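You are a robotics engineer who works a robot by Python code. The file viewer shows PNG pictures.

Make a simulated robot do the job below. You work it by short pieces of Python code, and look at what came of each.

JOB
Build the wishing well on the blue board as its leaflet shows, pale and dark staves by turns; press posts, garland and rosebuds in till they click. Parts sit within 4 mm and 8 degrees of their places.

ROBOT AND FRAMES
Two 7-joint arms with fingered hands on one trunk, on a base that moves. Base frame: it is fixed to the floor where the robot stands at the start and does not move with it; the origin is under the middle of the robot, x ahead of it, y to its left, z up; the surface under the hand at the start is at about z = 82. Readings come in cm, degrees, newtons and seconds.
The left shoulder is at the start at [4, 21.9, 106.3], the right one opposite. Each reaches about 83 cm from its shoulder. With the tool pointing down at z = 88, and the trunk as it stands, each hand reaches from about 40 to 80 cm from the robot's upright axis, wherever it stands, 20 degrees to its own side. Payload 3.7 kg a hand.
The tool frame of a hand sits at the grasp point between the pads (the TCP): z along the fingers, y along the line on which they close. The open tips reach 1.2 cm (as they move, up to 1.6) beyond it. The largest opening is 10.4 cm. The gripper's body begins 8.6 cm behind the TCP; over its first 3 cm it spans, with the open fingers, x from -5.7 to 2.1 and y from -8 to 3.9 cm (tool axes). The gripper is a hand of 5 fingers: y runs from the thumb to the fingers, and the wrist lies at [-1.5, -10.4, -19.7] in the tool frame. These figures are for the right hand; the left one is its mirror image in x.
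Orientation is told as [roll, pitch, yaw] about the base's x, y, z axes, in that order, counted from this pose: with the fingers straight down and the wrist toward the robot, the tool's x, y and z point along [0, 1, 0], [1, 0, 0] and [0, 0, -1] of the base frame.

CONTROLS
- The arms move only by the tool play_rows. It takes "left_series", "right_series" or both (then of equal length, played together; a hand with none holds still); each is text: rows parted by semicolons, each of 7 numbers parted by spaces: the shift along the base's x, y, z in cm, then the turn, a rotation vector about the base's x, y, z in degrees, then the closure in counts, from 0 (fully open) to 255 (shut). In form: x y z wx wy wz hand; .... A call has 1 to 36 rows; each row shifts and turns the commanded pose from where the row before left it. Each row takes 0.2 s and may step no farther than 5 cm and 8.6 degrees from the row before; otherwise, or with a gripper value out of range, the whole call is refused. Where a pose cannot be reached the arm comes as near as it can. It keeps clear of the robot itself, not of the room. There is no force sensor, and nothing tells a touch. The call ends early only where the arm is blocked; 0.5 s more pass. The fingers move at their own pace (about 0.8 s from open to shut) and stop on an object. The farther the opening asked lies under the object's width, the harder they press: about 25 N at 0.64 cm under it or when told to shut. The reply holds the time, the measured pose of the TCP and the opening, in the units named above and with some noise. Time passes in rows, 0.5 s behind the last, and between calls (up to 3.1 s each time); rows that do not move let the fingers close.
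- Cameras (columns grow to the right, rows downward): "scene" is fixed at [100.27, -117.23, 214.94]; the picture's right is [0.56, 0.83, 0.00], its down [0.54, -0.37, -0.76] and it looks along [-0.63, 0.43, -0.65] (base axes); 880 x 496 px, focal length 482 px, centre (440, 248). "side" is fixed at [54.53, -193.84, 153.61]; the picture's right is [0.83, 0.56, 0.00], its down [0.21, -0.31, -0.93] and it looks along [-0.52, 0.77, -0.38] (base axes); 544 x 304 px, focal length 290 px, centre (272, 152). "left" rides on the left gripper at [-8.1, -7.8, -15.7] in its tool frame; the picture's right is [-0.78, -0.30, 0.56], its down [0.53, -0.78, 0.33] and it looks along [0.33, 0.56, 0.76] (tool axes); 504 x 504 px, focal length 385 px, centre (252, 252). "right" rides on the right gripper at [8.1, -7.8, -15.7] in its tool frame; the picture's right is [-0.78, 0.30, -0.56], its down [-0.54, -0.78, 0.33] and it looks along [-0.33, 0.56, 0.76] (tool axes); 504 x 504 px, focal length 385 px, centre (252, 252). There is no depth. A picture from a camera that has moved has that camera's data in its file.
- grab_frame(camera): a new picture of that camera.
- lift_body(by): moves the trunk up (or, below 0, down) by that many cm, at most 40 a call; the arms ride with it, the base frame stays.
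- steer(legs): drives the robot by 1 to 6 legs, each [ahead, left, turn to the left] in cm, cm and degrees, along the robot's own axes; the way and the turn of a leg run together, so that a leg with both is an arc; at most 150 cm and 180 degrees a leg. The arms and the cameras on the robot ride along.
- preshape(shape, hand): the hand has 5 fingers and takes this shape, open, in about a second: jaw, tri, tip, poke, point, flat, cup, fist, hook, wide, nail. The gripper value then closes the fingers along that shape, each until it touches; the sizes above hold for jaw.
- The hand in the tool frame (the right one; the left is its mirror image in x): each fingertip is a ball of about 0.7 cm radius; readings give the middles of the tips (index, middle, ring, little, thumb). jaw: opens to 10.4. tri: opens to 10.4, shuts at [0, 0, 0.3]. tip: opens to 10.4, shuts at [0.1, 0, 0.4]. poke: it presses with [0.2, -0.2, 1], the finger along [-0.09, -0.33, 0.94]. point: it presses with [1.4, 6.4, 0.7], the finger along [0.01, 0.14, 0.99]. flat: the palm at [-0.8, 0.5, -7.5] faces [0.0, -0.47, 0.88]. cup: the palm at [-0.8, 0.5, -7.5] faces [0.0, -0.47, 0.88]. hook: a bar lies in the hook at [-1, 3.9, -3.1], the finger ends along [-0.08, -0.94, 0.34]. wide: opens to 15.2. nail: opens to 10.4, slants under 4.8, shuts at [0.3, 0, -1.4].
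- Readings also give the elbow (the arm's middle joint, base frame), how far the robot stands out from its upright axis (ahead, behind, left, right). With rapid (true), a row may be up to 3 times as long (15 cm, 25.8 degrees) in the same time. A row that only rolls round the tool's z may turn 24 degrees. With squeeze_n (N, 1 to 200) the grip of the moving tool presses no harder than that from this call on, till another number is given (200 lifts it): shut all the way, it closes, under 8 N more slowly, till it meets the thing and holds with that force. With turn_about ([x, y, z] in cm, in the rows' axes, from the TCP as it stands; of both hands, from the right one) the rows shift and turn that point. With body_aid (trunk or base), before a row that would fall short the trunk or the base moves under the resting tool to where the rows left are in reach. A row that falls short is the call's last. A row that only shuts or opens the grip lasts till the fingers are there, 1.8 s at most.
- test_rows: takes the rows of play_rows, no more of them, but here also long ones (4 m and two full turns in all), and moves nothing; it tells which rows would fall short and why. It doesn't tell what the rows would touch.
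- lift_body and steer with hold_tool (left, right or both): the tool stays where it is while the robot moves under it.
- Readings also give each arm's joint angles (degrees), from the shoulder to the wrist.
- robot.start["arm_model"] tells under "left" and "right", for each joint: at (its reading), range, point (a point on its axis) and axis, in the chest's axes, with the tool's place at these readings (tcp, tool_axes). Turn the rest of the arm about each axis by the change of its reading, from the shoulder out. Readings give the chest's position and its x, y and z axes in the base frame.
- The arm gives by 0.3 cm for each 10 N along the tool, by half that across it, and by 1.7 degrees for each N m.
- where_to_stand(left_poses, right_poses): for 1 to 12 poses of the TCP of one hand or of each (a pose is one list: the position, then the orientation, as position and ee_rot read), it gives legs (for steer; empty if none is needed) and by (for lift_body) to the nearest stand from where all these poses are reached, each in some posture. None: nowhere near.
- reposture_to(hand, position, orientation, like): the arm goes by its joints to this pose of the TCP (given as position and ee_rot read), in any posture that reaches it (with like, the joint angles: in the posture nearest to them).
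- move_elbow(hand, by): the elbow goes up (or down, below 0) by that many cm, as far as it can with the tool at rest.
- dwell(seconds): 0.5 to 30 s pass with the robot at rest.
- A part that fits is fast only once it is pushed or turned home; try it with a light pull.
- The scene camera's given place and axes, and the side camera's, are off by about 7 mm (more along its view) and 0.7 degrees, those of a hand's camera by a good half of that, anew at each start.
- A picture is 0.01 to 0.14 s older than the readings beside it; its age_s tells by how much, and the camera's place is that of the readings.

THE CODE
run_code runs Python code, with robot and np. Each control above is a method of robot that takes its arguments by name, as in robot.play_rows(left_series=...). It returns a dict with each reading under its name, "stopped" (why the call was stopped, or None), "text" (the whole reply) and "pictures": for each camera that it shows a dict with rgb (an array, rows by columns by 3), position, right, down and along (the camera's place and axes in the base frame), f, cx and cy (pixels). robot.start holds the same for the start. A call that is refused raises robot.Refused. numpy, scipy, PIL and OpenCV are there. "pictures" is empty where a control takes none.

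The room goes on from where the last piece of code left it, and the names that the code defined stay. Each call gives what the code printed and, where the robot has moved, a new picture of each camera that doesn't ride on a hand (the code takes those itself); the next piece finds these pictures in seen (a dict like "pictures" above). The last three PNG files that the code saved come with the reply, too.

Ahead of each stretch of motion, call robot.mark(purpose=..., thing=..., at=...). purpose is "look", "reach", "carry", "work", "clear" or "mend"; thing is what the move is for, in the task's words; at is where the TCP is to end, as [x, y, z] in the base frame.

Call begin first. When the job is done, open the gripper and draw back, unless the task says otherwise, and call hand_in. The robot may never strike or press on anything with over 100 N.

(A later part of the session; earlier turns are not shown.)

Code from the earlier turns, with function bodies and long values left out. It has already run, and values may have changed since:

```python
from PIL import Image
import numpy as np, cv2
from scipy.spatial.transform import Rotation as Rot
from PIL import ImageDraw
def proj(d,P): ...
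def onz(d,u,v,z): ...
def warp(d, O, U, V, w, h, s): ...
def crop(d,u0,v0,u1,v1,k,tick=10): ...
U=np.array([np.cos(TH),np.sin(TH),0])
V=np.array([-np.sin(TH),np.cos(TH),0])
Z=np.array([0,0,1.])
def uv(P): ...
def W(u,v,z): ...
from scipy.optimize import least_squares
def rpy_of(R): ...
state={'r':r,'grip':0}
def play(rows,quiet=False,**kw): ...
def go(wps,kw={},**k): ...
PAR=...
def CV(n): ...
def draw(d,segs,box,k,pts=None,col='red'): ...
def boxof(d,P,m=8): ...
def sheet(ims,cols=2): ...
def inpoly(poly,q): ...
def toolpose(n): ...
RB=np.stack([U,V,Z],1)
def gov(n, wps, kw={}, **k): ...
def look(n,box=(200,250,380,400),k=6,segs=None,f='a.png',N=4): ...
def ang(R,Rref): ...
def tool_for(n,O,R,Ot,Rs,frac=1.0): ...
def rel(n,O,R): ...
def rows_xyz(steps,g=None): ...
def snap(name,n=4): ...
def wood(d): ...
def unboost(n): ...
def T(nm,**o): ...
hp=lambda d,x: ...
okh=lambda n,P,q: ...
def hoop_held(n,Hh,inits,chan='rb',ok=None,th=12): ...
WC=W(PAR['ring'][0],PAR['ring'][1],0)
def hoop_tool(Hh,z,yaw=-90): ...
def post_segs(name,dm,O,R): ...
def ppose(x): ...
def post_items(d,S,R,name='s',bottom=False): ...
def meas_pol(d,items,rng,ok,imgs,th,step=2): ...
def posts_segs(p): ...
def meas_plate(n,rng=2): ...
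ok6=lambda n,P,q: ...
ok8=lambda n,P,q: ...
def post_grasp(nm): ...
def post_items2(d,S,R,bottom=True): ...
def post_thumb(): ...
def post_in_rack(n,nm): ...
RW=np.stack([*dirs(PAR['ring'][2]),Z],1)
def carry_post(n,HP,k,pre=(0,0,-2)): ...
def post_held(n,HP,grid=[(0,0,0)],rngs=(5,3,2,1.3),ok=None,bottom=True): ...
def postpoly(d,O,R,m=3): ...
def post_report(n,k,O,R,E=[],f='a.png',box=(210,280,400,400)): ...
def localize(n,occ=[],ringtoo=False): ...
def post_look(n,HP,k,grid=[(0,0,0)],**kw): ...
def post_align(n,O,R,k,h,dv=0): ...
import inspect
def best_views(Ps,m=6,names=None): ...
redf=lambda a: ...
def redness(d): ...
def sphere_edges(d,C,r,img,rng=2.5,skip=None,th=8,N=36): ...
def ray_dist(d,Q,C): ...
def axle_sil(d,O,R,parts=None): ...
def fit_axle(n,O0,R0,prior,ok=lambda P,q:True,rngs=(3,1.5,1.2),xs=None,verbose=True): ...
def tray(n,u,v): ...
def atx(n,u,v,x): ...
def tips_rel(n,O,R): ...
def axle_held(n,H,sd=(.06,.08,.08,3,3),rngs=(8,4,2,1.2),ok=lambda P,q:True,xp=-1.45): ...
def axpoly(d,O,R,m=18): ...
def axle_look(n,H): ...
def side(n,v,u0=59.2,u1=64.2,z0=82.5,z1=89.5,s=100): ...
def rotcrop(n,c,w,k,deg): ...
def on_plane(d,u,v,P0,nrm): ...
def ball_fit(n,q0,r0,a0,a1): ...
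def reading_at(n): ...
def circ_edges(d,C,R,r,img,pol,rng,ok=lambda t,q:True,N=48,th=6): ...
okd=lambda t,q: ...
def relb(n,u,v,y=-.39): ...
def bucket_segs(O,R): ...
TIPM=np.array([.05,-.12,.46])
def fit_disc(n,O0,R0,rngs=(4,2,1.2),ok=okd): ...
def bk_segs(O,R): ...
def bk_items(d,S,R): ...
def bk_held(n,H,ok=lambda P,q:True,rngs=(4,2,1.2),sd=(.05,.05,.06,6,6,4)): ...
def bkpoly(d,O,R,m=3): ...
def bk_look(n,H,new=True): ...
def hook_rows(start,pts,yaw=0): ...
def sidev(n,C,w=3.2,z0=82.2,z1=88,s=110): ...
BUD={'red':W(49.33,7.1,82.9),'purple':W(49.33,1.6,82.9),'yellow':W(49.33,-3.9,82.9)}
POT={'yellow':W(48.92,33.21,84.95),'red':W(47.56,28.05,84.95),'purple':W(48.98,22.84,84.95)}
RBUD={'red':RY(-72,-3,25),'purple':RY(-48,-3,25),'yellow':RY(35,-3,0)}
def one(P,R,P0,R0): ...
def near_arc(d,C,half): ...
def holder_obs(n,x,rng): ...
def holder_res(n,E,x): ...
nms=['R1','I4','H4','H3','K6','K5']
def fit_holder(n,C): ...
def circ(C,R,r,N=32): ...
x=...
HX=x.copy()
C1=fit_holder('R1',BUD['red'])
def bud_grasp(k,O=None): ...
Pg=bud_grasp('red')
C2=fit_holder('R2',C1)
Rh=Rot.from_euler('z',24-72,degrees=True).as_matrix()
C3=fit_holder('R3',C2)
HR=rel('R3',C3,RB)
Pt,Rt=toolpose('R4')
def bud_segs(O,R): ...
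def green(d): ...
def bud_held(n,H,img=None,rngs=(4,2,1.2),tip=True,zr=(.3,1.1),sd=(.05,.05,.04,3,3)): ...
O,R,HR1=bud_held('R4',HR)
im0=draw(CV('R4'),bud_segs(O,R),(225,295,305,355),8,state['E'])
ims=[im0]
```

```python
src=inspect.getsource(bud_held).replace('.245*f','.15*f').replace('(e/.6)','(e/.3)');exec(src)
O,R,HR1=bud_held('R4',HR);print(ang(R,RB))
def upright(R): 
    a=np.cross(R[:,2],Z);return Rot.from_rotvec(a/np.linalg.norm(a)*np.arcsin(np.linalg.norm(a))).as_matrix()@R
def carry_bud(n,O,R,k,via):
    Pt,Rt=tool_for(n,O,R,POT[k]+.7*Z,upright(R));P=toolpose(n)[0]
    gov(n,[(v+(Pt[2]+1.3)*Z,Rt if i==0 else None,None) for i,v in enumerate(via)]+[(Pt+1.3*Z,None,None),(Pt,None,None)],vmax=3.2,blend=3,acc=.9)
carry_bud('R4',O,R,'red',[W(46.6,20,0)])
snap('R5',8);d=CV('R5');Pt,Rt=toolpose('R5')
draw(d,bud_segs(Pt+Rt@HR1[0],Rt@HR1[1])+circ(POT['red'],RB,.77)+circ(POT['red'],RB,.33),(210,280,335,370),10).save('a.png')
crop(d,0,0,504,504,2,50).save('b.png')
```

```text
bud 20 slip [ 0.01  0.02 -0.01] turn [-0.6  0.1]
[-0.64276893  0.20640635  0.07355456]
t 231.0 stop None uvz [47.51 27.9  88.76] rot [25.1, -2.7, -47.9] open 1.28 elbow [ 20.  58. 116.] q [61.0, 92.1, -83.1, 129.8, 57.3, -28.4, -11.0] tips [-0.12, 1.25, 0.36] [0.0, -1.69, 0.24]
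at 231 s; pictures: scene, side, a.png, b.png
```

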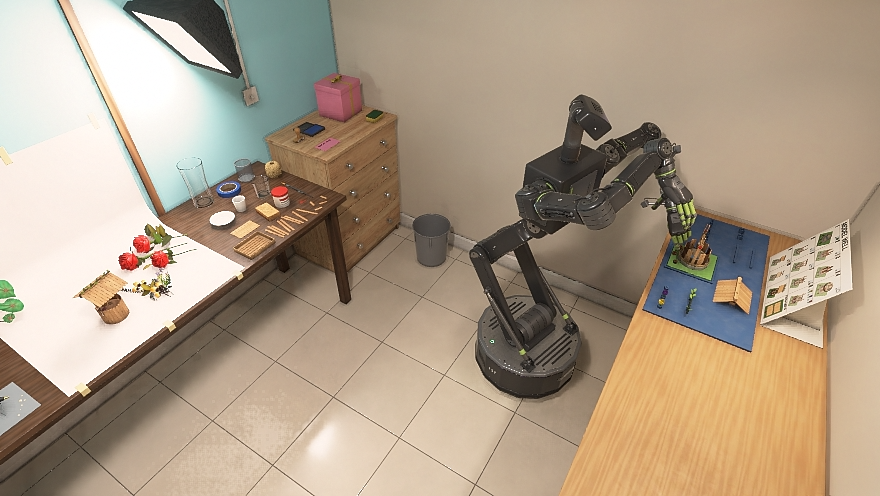

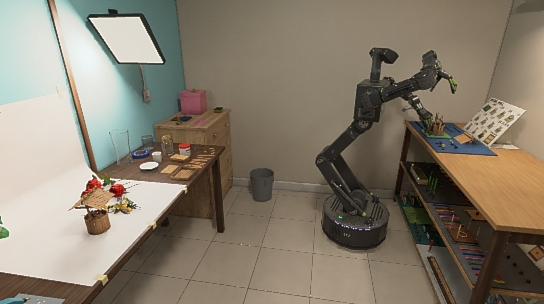

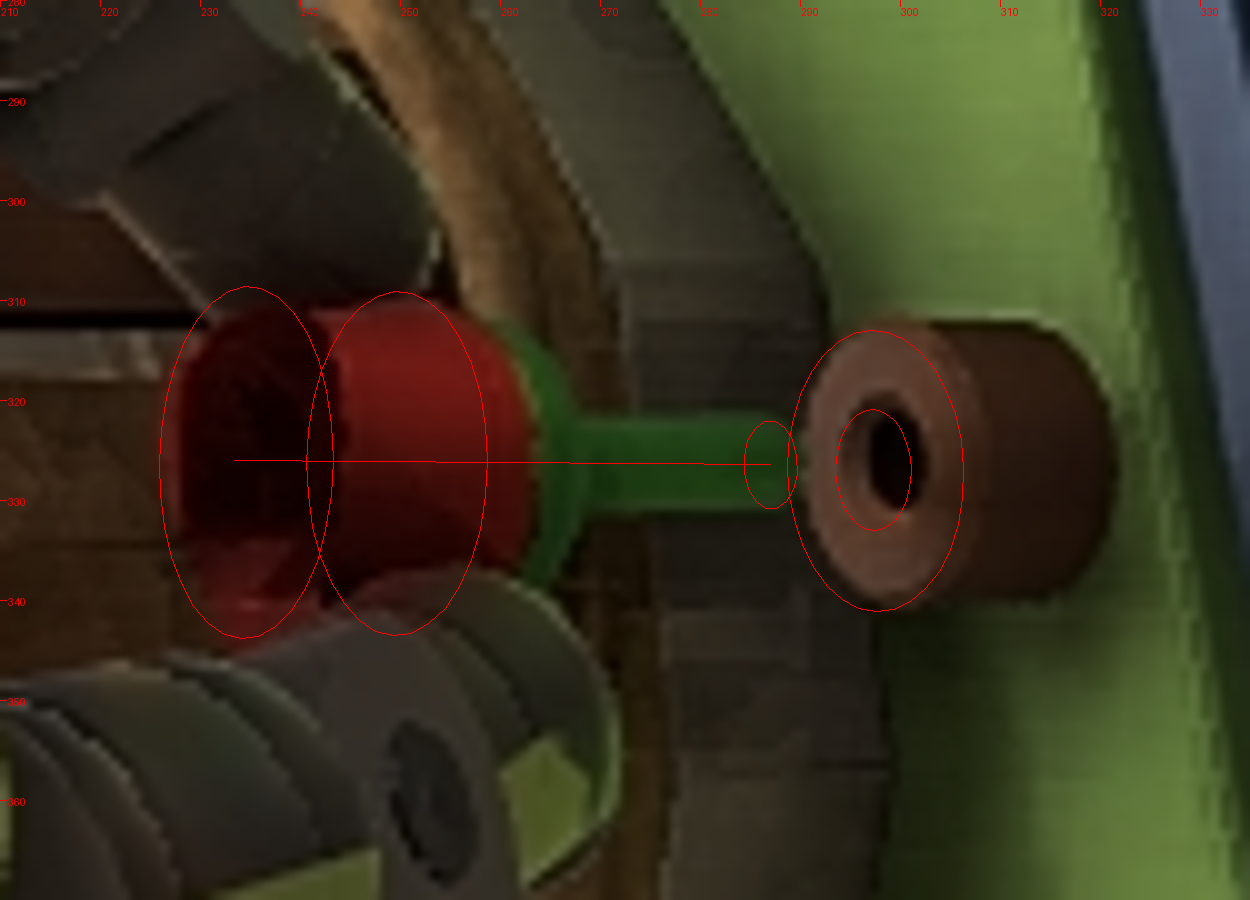

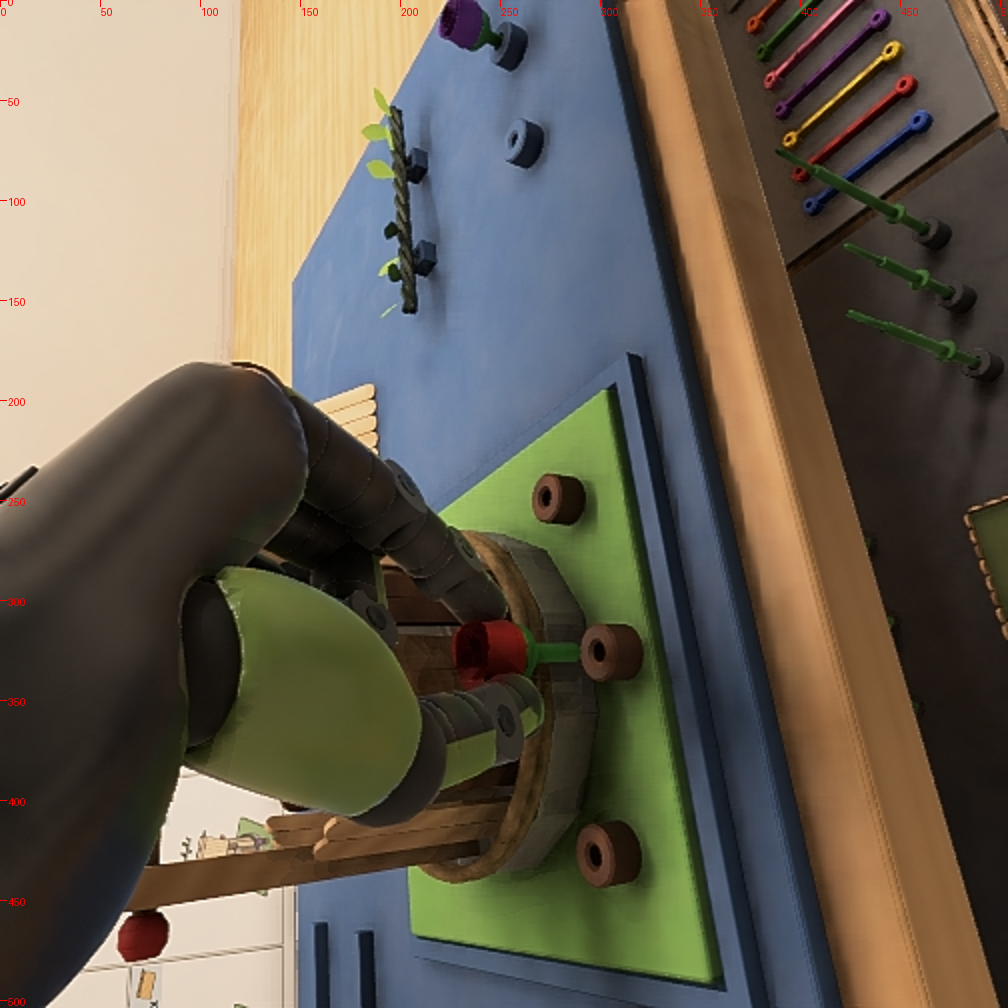

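```python
def pot_obs(n,C,r,rng,ok=lambda t,q:True):
    d=CV(n);return circ_edges(d,C,RB,r,wood(d),-1,rng,ok,th=5,N=60)
def budpoly(d,O,R,m=2):
    q=proj(d,np.array([O+R@[r*np.cos(a),r*np.sin(a),z] for a in np.arange(12)*np.pi/6 for r,z in[(.25,0),(.25,1.4)]]));q=np.concatenate([q+o for o in ([m,0],[-m,0],[0,m],[0,-m])]);return cv2.convexHull(q.astype(np.float32))[:,0].tolist()
Pt,Rt=toolpose('R5');d=CV('R5');O,R=Pt+Rt@HR1[0],Rt@HR1[1]
localize('R5',[budpoly(d,O,R,14),[(180,280),(272,280),(272,370),(180,370)]])
for k in POT:
    x=np.r_[uv(POT[k]),.77];nms=[n for n in ['R5','H3','H4','I4','H7','I7','K4','K5','H9','Q2c','X11','H1','I1'] if ((proj(CV(n),POT[k])>18)&(proj(CV(n),POT[k])<486)).all()]
    for rng in (3,1.5,1.2):
        obs=[(n,pot_obs(n,W(*x[:3]),x[3],rng)) for n in nms];obs=[o for o in obs if len(o[1])>30]
        f=lambda x,n,E:np.array([np.linalg.norm(onz(CV(n),*e[1:],x[2])-W(*x[:3]))-x[3] for e in E])
        x=least_squares(lambda x:np.concatenate([f(x,n,E)*(2 if n=='R5' else 1) for n,E in obs]),x,loss='soft_l1',f_scale=.03).x
    print(k,x.round(3),(RW.T@(W(*x[:3])-WC)).round(2),[(n,float(np.median(np.abs(f(x,n,E))).round(2))) for n,E in obs]);POT[k]=W(*x[:3])
def fit_pot(n,k,ok=lambda t,q:True):
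    C=POT[k].copy();d=CV(n)
    for rng in (3,1.5,1.2):
        E=pot_obs(n,C,.77,rng,ok);Q=np.array([onz(d,*e[1:],C[2]) for e in E])[:,:2]
        s=least_squares(lambda y:np.r_[np.linalg.norm(Q-y[:2],axis=1)-y[2],(y[2]-.77)],np.r_[C[:2],.77],loss='soft_l1',f_scale=.03);C[:2]=s.x[:2]
    print('pot',len(E),s.x[2].round(3),(RB.T@(C-POT[k])).round(2));return C,E[:,1:]
def green2(d):
    a=d['rgb'].astype(float);return (a[...,1]-a[...,0])/(a.sum(2)+30)*300
d=CV('R5');O,R,HR2=bud_held('R5',HR1,img=green2(d),sd=(.05,.05,.12,2,1));bp=budpoly(d,O,R)
C,E=fit_pot('R5','red',lambda t,q:not inpoly(bp,q));print('tip rel pot',(RB.T@(O-C)).round(2),ang(R,RB).round(1))
dd=dict(d);dd['rgb']=(255*(d['rgb']/255.)**.65).astype(np.uint8)
draw(dd,bud_segs(O,R)+circ(C,RB,.77)+circ(C,RB,.36),(215,295,330,355),12,list(E)+list(state['E'])).save('a.png')
```

```text
vp [0.023 0.047 0.048 0.007 0.002 0.007] 85
yellow [48.918 33.248 84.911  0.788] [-5.79  5.2  84.91] [('R5', 0.01), ('H3', 0.01), ('H7', 0.02), ('I7', 0.02), ('K4', 0.01), ('K5', 0.02), ('Q2c', 0.03), ('X11', 0.01), ('H1', 0.01), ('I1', 0.01)]
red [47.543 28.042 84.914  0.79 ] [-7.19  0.   84.91] [('R5', 0.01), ('H3', 0.01), ('H4', 0.01), ('I4', 0.01), ('H7', 0.01), ('I7', 0.01), ('K4', 0.02), ('K5', 0.02), ('Q2c', 0.01), ('X11', 0.02), ('H1', 0.01), ('I1', 0.01)]
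purple [48.963 22.846 84.914  0.777] [-5.79 -5.2  84.91] [('R5', 0.02), ('H3', 0.02), ('H4', 0.0), ('I4', 0.0), ('H7', 0.01), ('I7', 0.01), ('K4', 0.02), ('K5', 0.02), ('H9', 0.01), ('X11', 0.02), ('H1', 0.01), ('I1', 0.01)]
bud 24 slip [-0.02  0.02 -0.04] turn [0.4 0.3]
pot 41 0.8 [-0.02  0.    0.  ]
tip rel pot [0.08 0.05 0.73] [ 0.3  0.2 -0.1]
at 231 s; pictures: a.png
```

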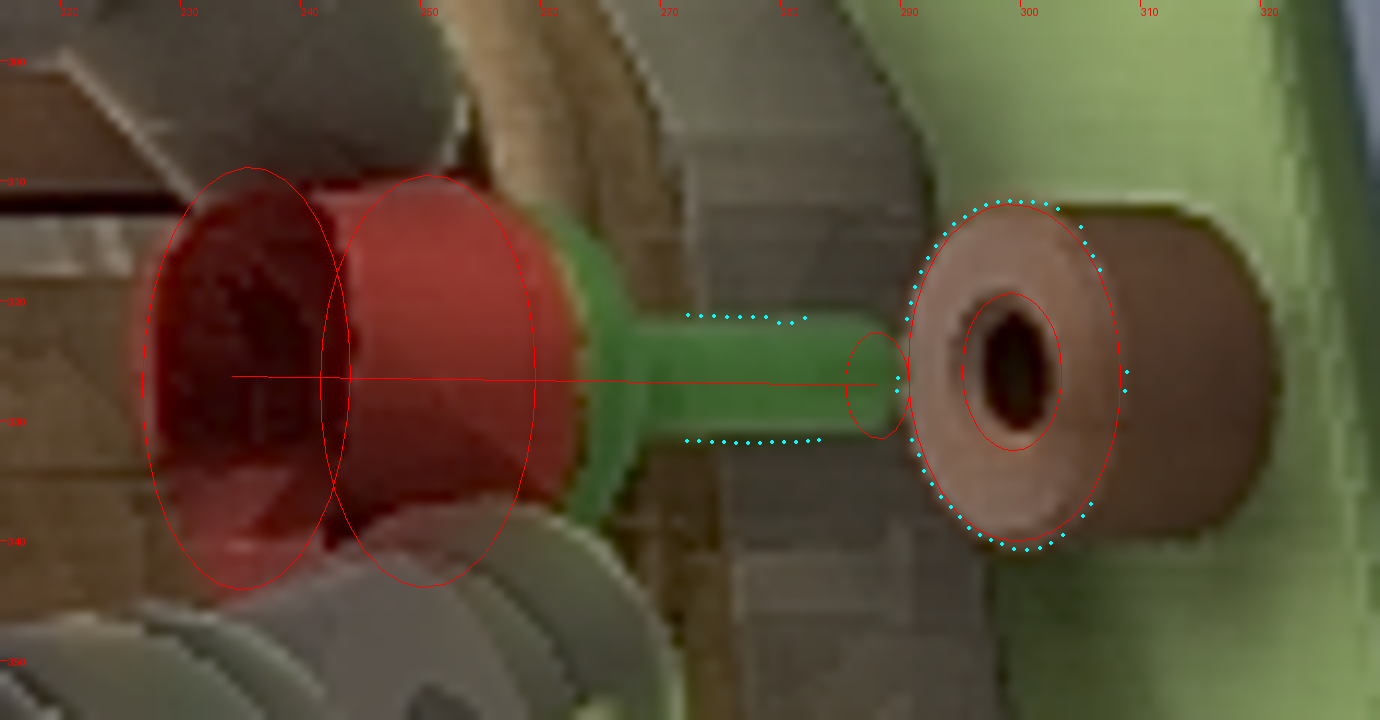

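```python
play(rows_xyz([-.08*U-.02*V-.3*Z,-.02*U-.4*Z,-.35*Z,-.2*Z]))
def bud_view(n,k,H,f='a.png',box=(215,290,330,360)):
    snap(n,6);d=CV(n);Pt,Rt=toolpose(n);O,R=Pt+Rt@H[0],Rt@H[1]
    localize(n,[budpoly(d,O,R,14),[(180,280),(272,280),(272,370),(180,370)]]);d=CV(n);Pt,Rt=toolpose(n);O,R=Pt+Rt@H[0],Rt@H[1]
    print('tool',uv(Pt).round(2),rpy_of(Rt).round(2),'tip rel pot (if no slip)',(RB.T@(O-POT[k])).round(2))
    dd=dict(d);dd['rgb']=(255*(d['rgb']/255.)**.65).astype(np.uint8)
    im=draw(dd,bud_segs(O,R)+circ(POT[k],RB,.78),box,11)
    if f: im.save(f)
    return im
bud_view('R6','red',HR2)
```

```text
t 232.4 stop None uvz [47.31 27.78 87.53] rot [25.1, -2.7, -47.9] open 1.28 elbow [ 20.  58. 116.] q [59.6, 91.4, -84.4, 129.3, 53.0, -26.9, -8.0] tips [-0.12, 1.25, 0.36] [0.0, -1.69, 0.24]
vp [ 0.06  -0.02   0.028  0.013  0.001 -0.01 ] 78
tool [47.26 27.75 87.54] [ 25.15  -2.7  -47.76] tip rel pot (if no slip) [-0.11 -0.02 -0.48]
at 232 s; pictures: scene, side, a.png
```

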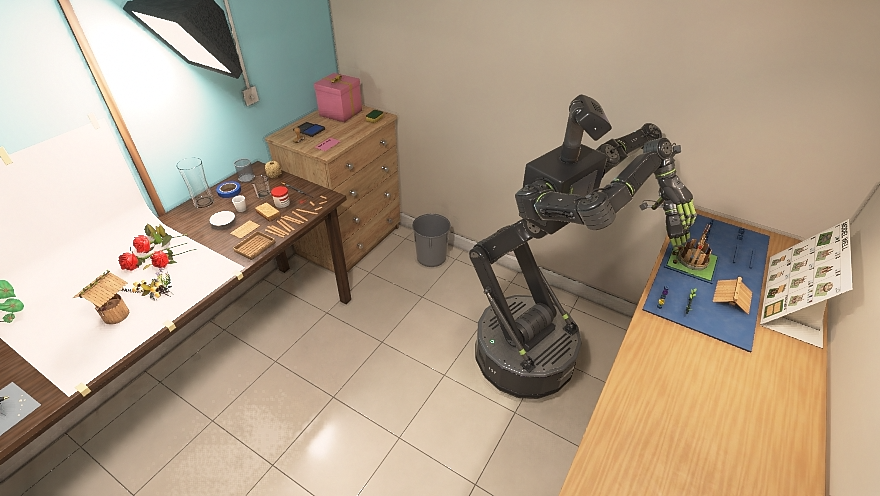

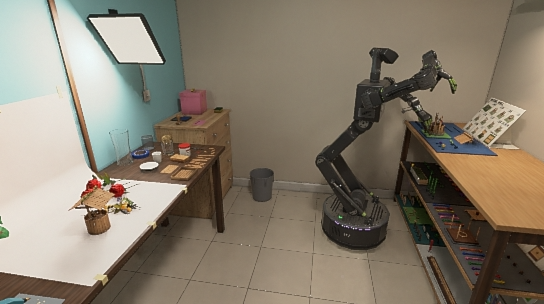

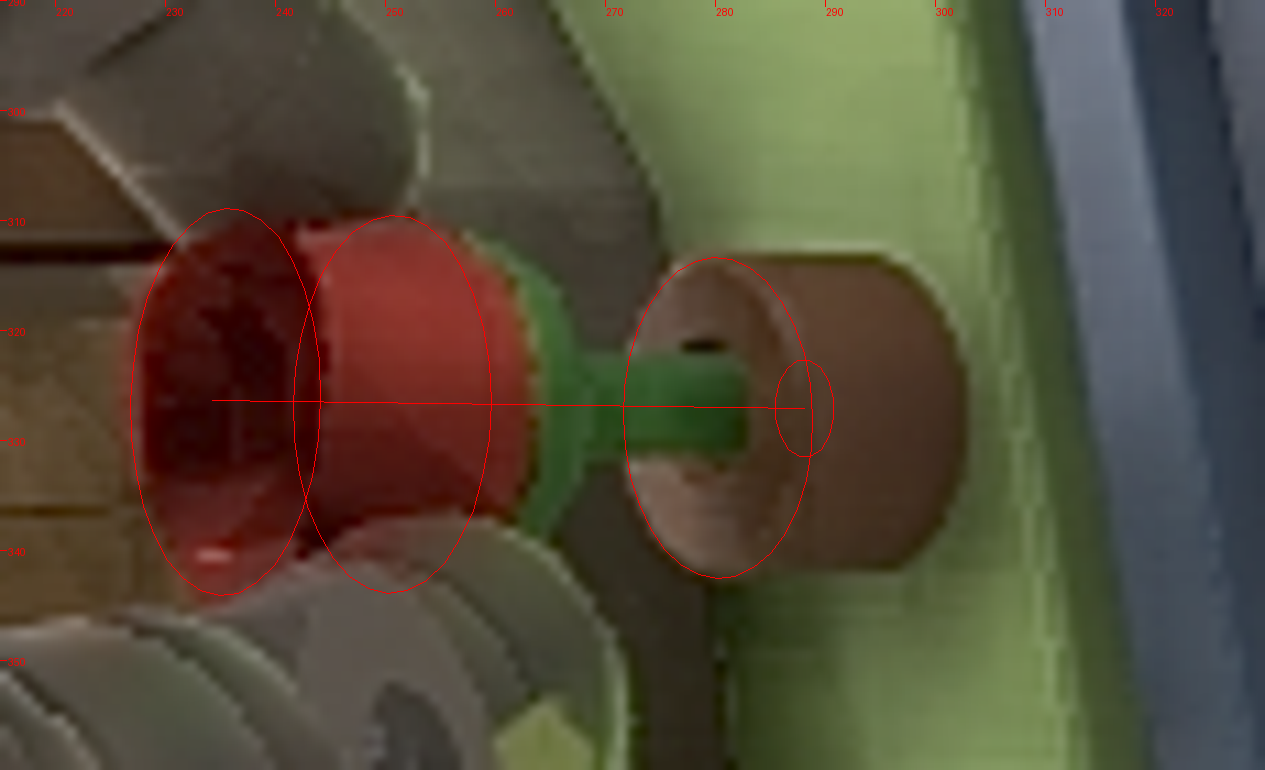

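```python
robot.mark(purpose='work',thing='red rosebud',at=W(47.38,27.77,86.85).tolist())
play(rows_xyz([.1*U-.15*Z,.04*U-.25*Z,.03*U-.25*Z,.02*U-.2*Z,.02*U-.2*Z]),squeeze_n=12)
bud_view('R7','red',HR2)
```

```text
t 233.6 stop None uvz [47.53 27.87 86.95] rot [25.4, -2.9, -47.9] open 1.29 elbow [ 21.  58. 116.] q [58.9, 90.6, -84.8, 128.2, 51.4, -25.8, -7.2] tips [-0.11, 1.05, 0.4] [0.04, -1.5, 0.22]
vp [ 0.004  0.009 -0.04   0.006  0.     0.007] 70
tool [47.4  27.76 86.92] [ 25.32  -2.84 -47.85] tip rel pot (if no slip) [ 0.04 -0.01 -1.09]
at 234 s; pictures: scene, side, a.png
```

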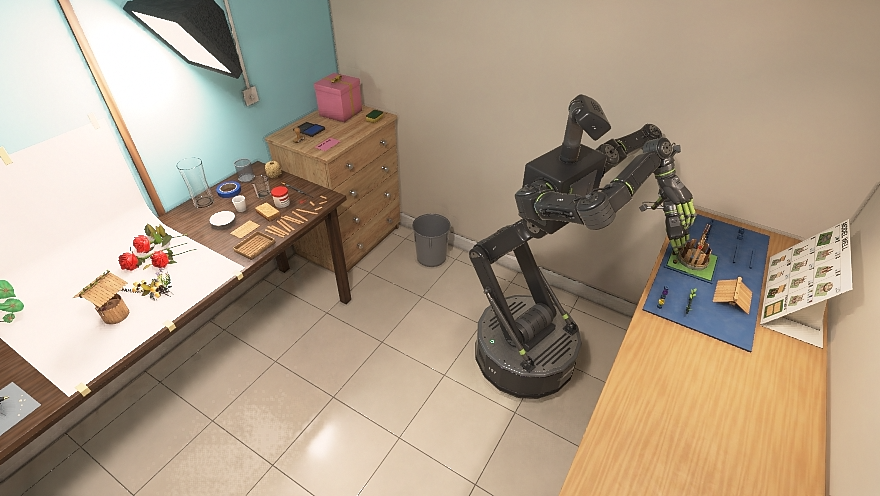

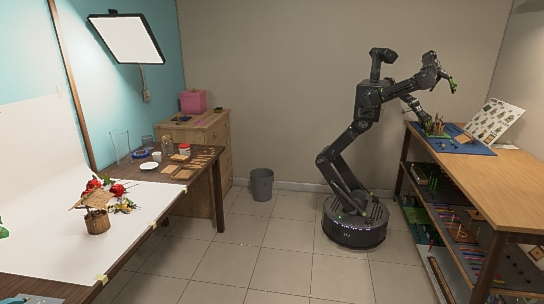

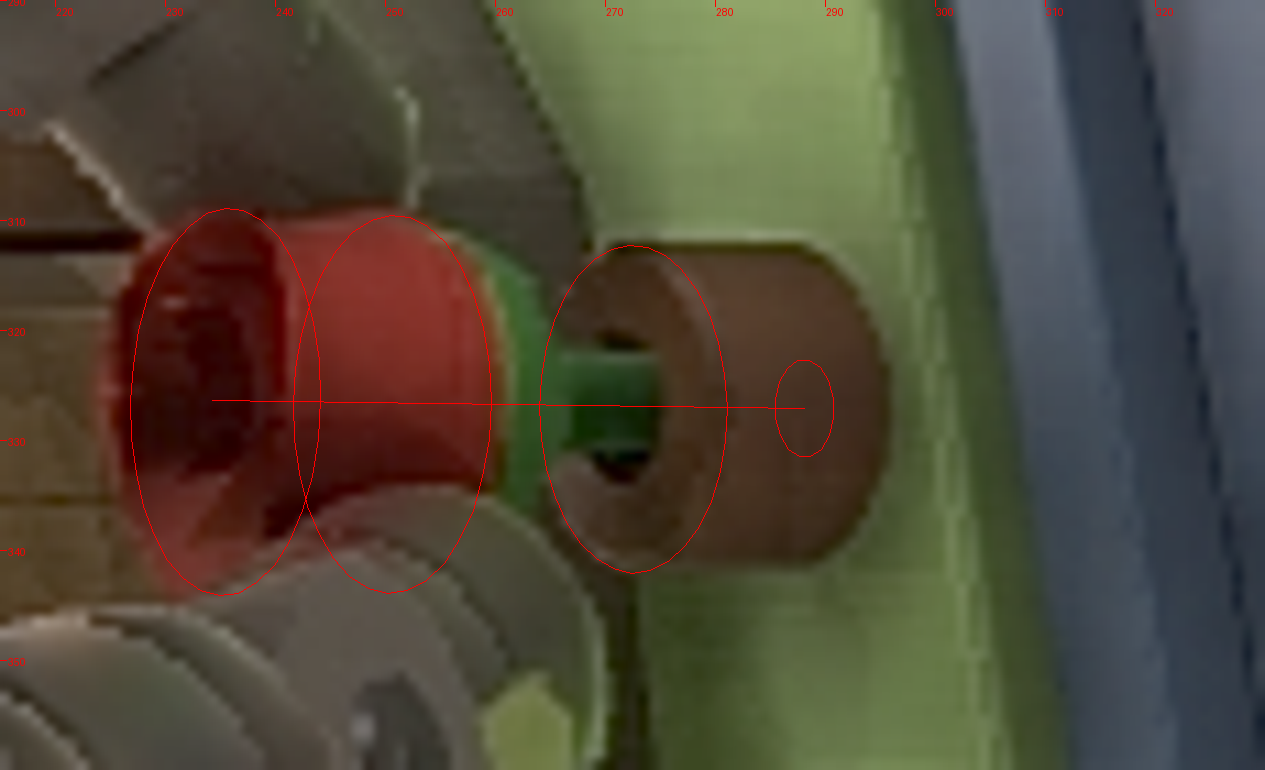

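```python
play(rows_xyz([.25*Z,.25*Z,.2*Z]))
bud_view('R8','red',HR2)
def potside(n,k):
    d=dict(CV(n));d['rgb']=(255*(d['rgb']/255.)**.65).astype(np.uint8);C=POT[k];v=C-d['position'];v[2]=0;v/=np.linalg.norm(v);a=np.cross(v,Z);w,z0,z1,s=3,83,88.6,140
    im=Image.fromarray(warp(d,np.r_[C[:2],z1]-a*w/2,a,-Z,w,z1-z0,s));dr=ImageDraw.Draw(im)
    for z in np.arange(83,z1,.5):
        dr.text((2,(z1-z)*s-5),f'{z:g}',fill='white')
        for x in (-1,0,1): A,B=(x+w/2)*s,(z1-z)*s;dr.line([(A-4,B),(A+4,B)],fill='white')
    dr.text((30,5),n);return im
sheet([potside(n,'red') for n in ['R6','R7','R8']],3).save('b.png')
```

```text
t 234.5 stop None uvz [47.54 27.73 87.01] rot [25.1, -2.6, -47.9] open 1.24 elbow [ 21.  58. 116.] q [59.0, 90.8, -84.5, 128.5, 52.3, -26.4, -7.8] tips [-0.11, 1.05, 0.4] [-0.16, -1.62, 0.16]
vp [-0.06   0.017  0.025  0.014  0.007 -0.007] 77
tool [47.42 27.77 87.01] [ 25.18  -2.74 -47.8 ] tip rel pot (if no slip) [ 0.05  0.01 -1.01]
at 235 s; pictures: scene, side, a.png, b.png
```

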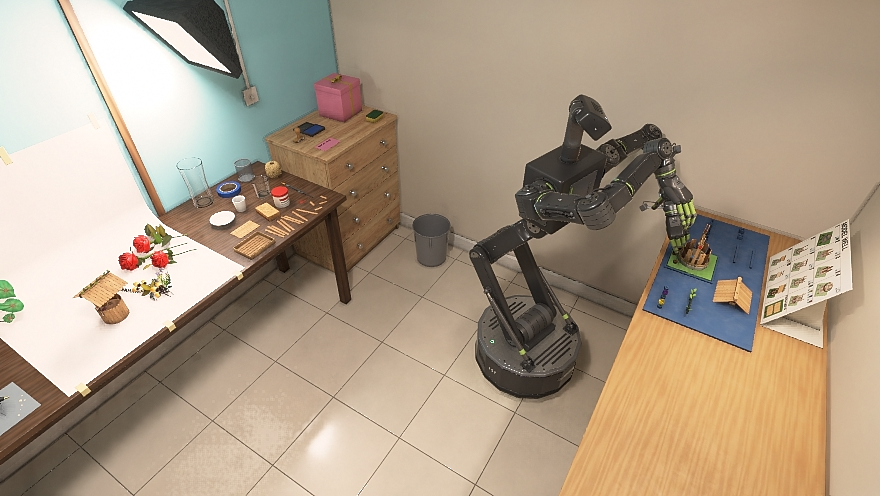

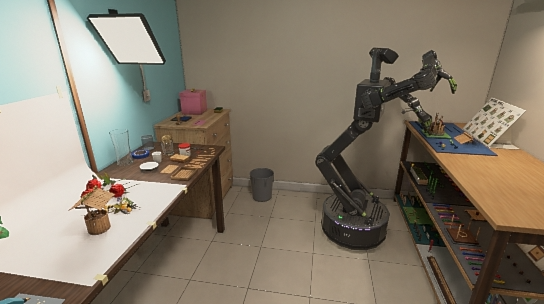

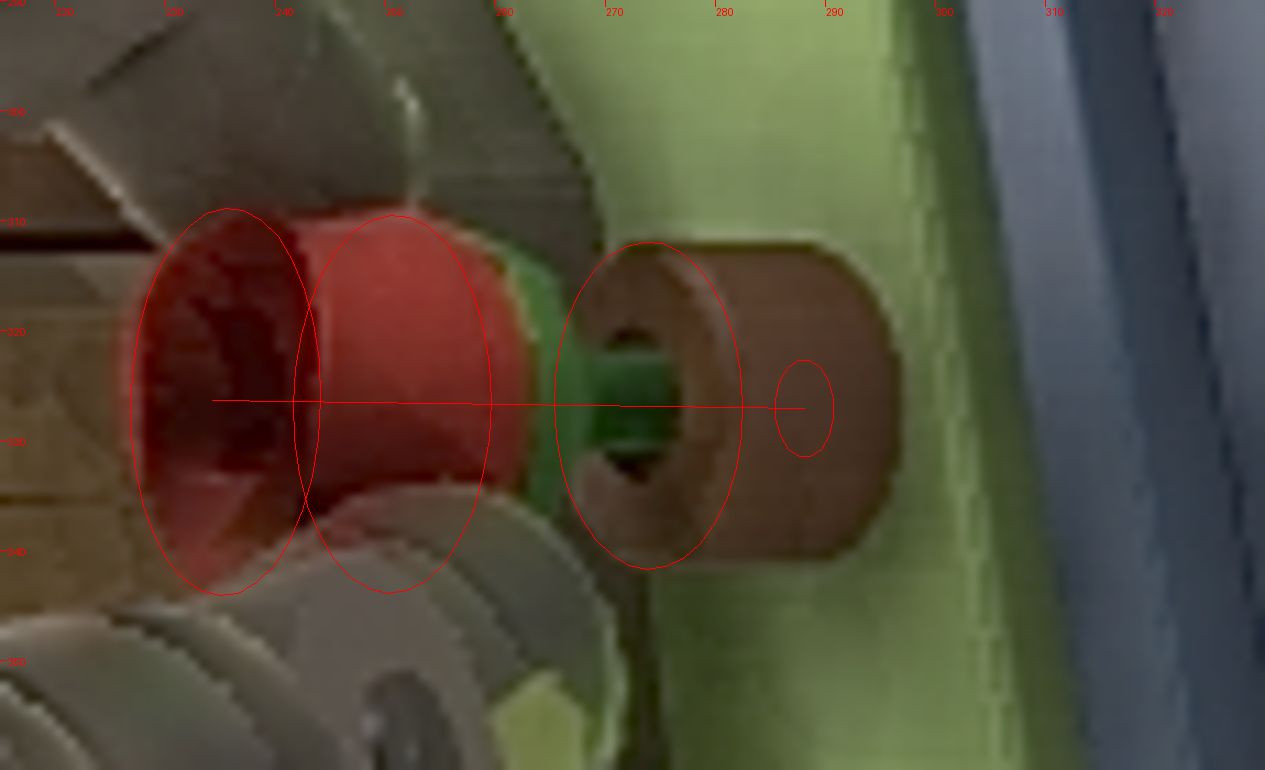

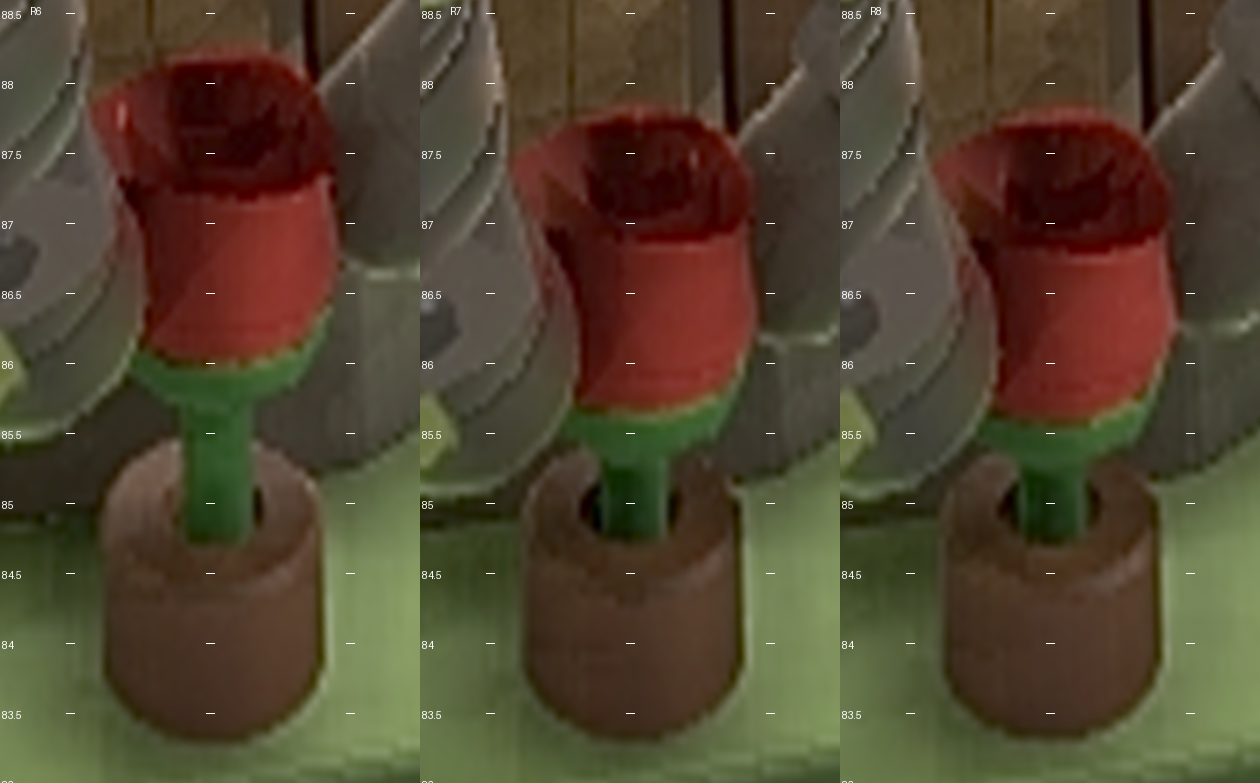

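```python
robot.mark(purpose='clear',thing='red rosebud',at=W(47.2,27.8,90).tolist())
play([np.r_[-.17*Z,0,0,0,255],np.r_[0,0,0,0,0,0,183]])
snap('R9');potside('R9','red').save('b.png')
GH=2.47
def bud_grasp(k,O=None): return (BUD[k] if O is None else O)+GH*Z-RBUD[k]@TIPM
P,Rt=toolpose('R8');Pg=bud_grasp('purple')
robot.mark(purpose='reach',thing='purple rosebud',at=Pg.tolist())
go([(P+3.6*Z-.4*U,None,None),(W(46.8,17,90.8),None,None),([Pg[0],Pg[1],90.5],RBUD['purple'],None),(Pg+2.6*Z,None,None)],start=(P,Rt),vmax=3.6,blend=3)
look('R10',box=(200,260,340,390),k=9,N=6);C1=fit_holder('R10',BUD['purple'])
```

```text
t 236.0 stop None uvz [47.52 27.81 86.81] rot [25.2, -2.6, -48.1] open 3.01 elbow [ 21.  58. 116.] q [58.9, 90.7, -84.6, 128.4, 52.0, -26.1, -7.5] tips [-0.01, 2.15, 0.46] [-0.08, -2.21, 0.33]
t 239.4 stop None uvz [49.55  1.32 88.3 ] rot [24.9, -2.7, -24.3] open 2.99 elbow [ 40.  34. 105.] q [65.6, 29.9, -82.0, 115.2, 23.9, -85.4, 42.9] tips [-0.01, 2.15, 0.46] [-0.08, -2.21, 0.33]
R10 tool [49.54  1.19 88.31] [ 24.99  -2.72 -48.12]
R10 holder [49.516  1.571] 0.007
at 239 s; pictures: scene, side, b.png, a.png
```

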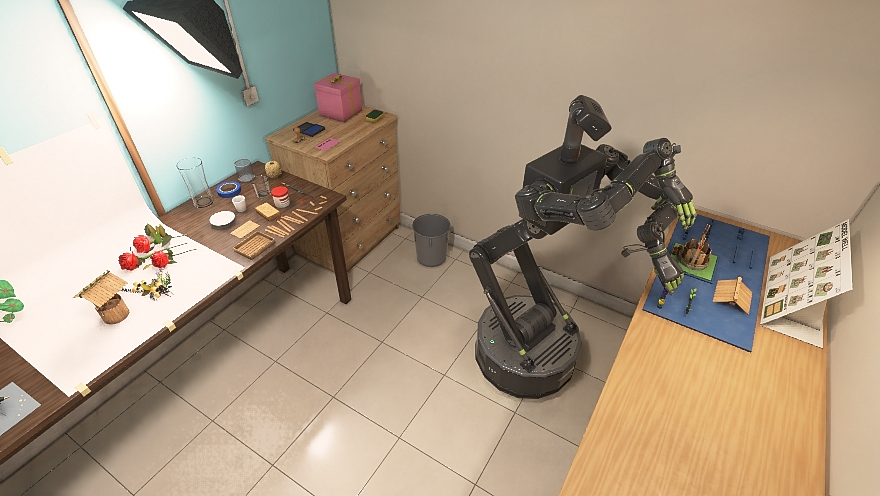

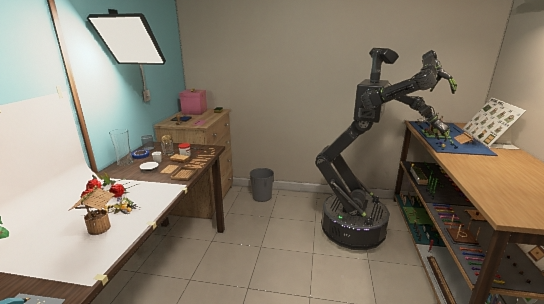

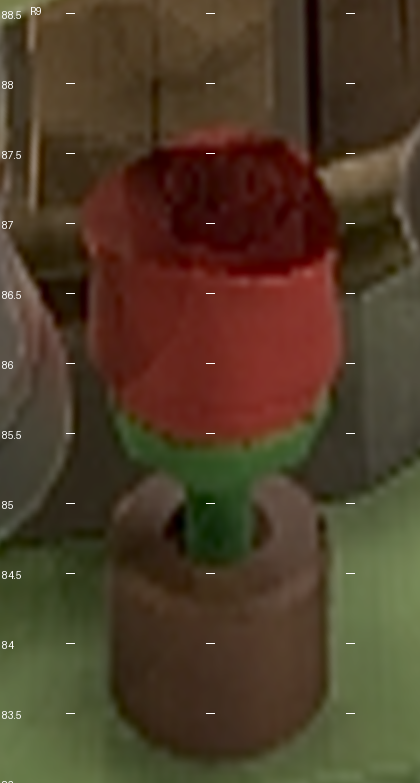

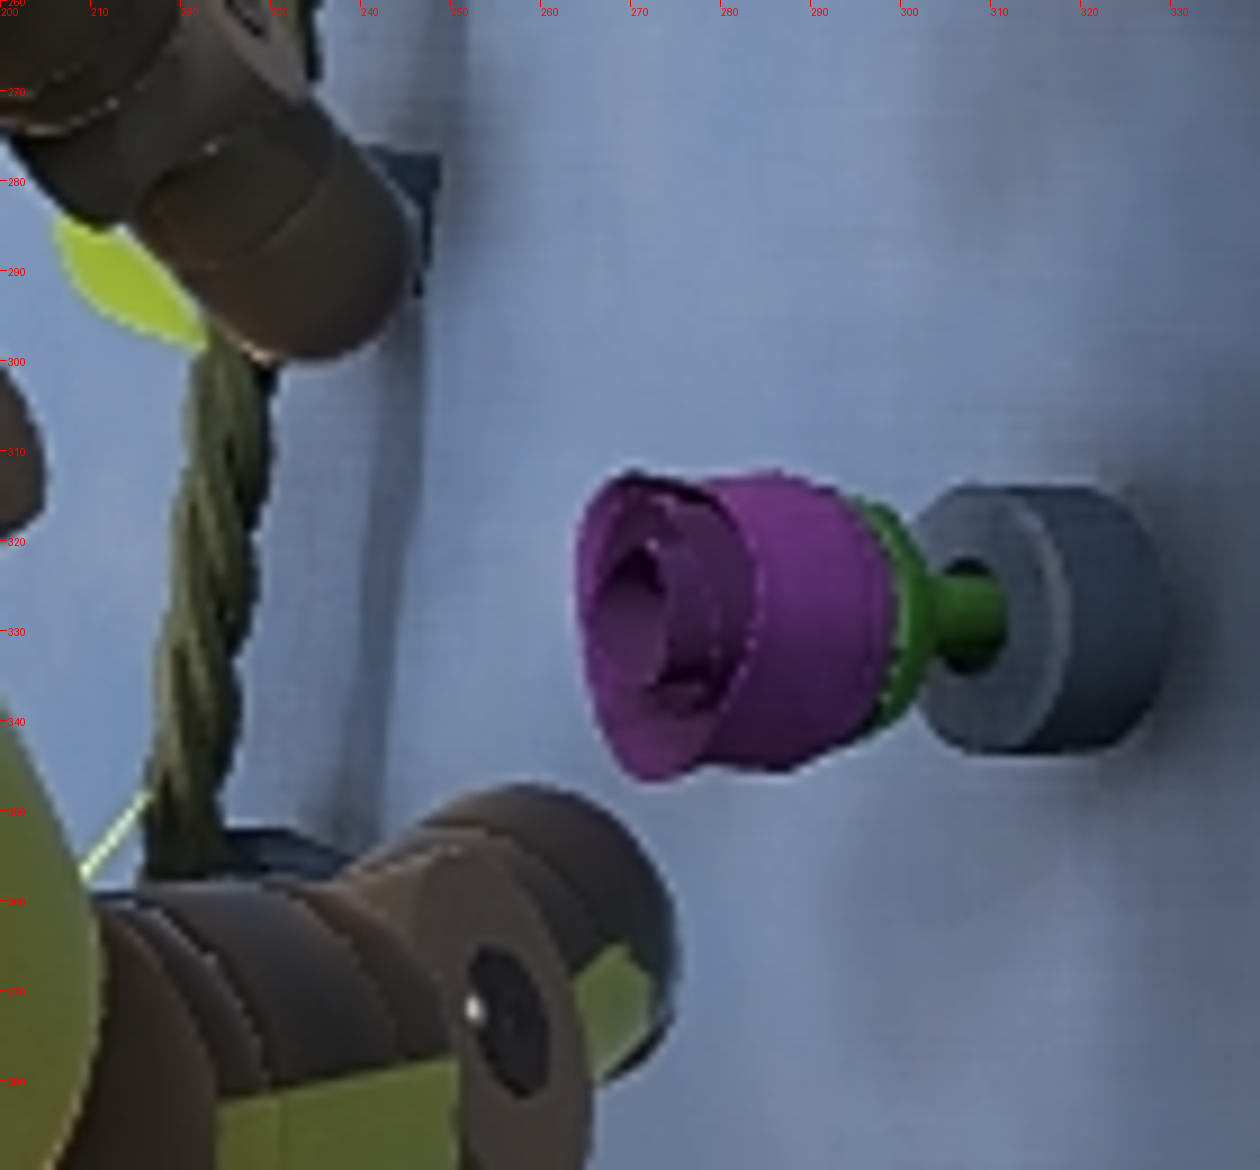

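```python
TIPB=np.array([.05,-.2,.46])
def bud_grasp(k,O=None): return (BUD[k] if O is None else O)+GH*Z-RBUD[k]@TIPB
src=src.replace('pl=np.array([0,0,2.67])','pl=np.array([0,0,GH])');exec(src)
def pick_bud(k,n,C1,tag):
    gov(n,[(bud_grasp(k,C1),None,None)],vmax=1.2,acc=.6)
    snap(tag+'a',6);C2=fit_holder(tag+'a',C1);Pt,Rt=toolpose(tag+'a');off=Pt+Rt@TIPB-C2-GH*Z;print('off',(RB.T@off).round(2))
    rows=[np.r_[-off,0,0,0,state['grip']]] if np.linalg.norm(off)>.13 else []
    play(rows+[[0,0,0,0,0,0,255]],squeeze_n=4)
    snap(tag+'b',6);C3=fit_holder(tag+'b',C2);H=rel(tag+'b',C3,RB)
    robot.mark(purpose='carry',thing=k+' rosebud',at=(POT[k]+1.9*Z).tolist())
    play(rows_xyz([.4*Z,.8*Z,.9*Z,.8*Z,.4*Z]))
    snap(tag+'c',8);O,R,H1=bud_held(tag+'c',H)
    sheet([draw(CV(tag+'b'),bud_segs(C3,RB),(210,285,305,365),7.5),draw(CV(tag+'c'),bud_segs(O,R),(210,285,305,365),7.5,state['E'])]).save('a.png')
    return O,R,H1
O,R,HPu=pick_bud('purple','R10',C1,'R11')
```

```text
t 240.7 stop None uvz [49.38  1.48 85.61] rot [24.9, -2.6, -24.1] open 2.99 elbow [ 39.  34. 103.] q [62.8, 30.0, -83.5, 113.7, 20.4, -83.1, 43.8] tips [-0.01, 2.15, 0.46] [-0.08, -2.21, 0.33]
R11a holder [49.322  1.578] 0.009
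off [ 0.08  0.06 -0.14]
t 242.2 stop None uvz [49.32  1.32 85.9 ] rot [24.9, -2.7, -24.1] open 1.38 elbow [ 39.  35. 103.] q [62.9, 29.9, -83.4, 114.0, 20.6, -83.3, 43.7] tips [-0.09, 1.19, 0.39] [-0.02, -1.69, 0.29]
R11b holder [49.357  1.545] 0.008
t 243.5 stop None uvz [49.26  1.38 89.11] rot [24.9, -2.7, -24.1] open 1.38 elbow [ 39.  34. 105.] q [66.3, 30.0, -81.4, 116.3, 24.8, -86.5, 42.8] tips [-0.09, 1.19, 0.39] [-0.02, -1.69, 0.29]
bud 26 slip [-0.    0.01 -0.01] turn [0.1 0.7]
at 244 s; pictures: scene, side, a.png
```

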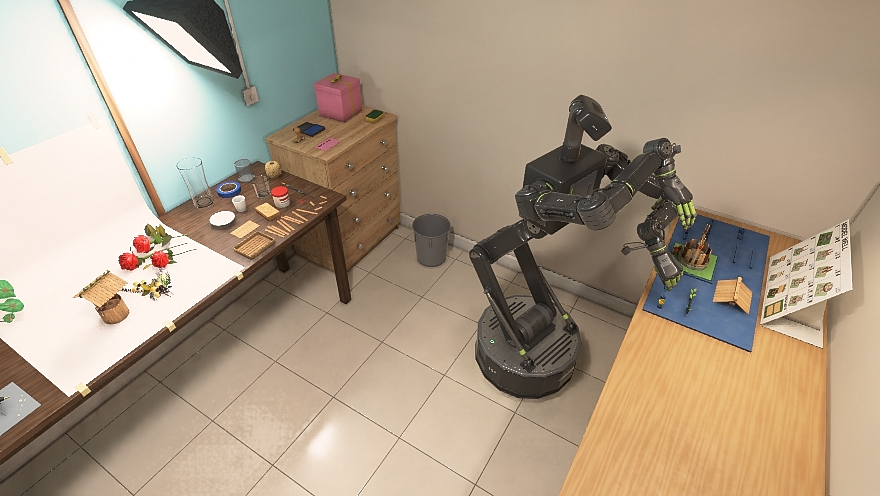

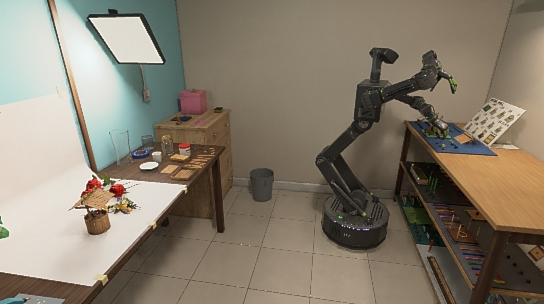

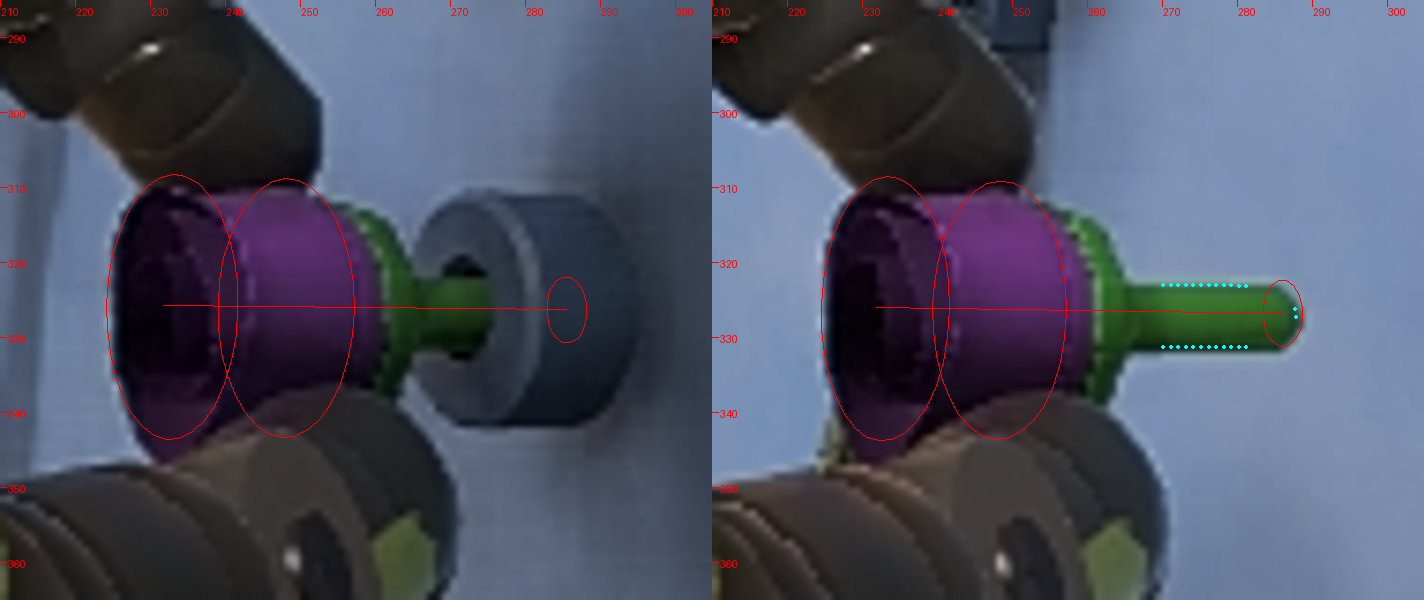

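```python
def bud_hover(n,k,H):
    snap(n,8);d=CV(n);Pt,Rt=toolpose(n);O,R=Pt+Rt@H[0],Rt@H[1]
    localize(n,[budpoly(d,O,R,14),[(180,280),(272,280),(272,370),(180,370)]]);d=CV(n)
    O,R,H2=bud_held(n,H,img=green2(d),sd=(.05,.05,.1,2,1));bp=budpoly(d,O,R)
    C,E=fit_pot(n,k,lambda t,q:not inpoly(bp,q));print('tip rel pot',(RB.T@(O-C)).round(2),ang(R,RB).round(1),'tool',uv(toolpose(n)[0]).round(2))
    dd=dict(d);dd['rgb']=(255*(d['rgb']/255.)**.65).astype(np.uint8)
    draw(dd,bud_segs(O,R)+circ(C,RB,.78)+circ(C,RB,.36),(215,295,330,365),12,list(E)+list(state['E'])).save('a.png');return O,R,H2,C
carry_bud('R11c',O,R,'purple',[W(48.4,15,0)])
O,R,HPu2,C=bud_hover('R12','purple',HPu)
```

```text
t 246.2 stop None uvz [49.09 22.68 88.66] rot [25.6, -3.5, -24.3] open 1.29 elbow [ 27.  54. 111.] q [58.1, 74.3, -78.6, 134.6, 25.6, -60.8, 35.7] tips [-0.09, 1.19, 0.39] [-0.02, -1.69, 0.29]
vp [-0.018  0.047  0.003  0.005  0.002 -0.001] 34
bud 26 slip [ 0.01  0.01 -0.05] turn [-0.6 -0.1]
pot 48 0.794 [-0.04  0.03  0.  ]
tip rel pot [0.22 0.07 0.69] [-0.7 -0.5 -0.1] tool [49.03 22.66 88.62]
at 246 s; pictures: scene, side, a.png
```

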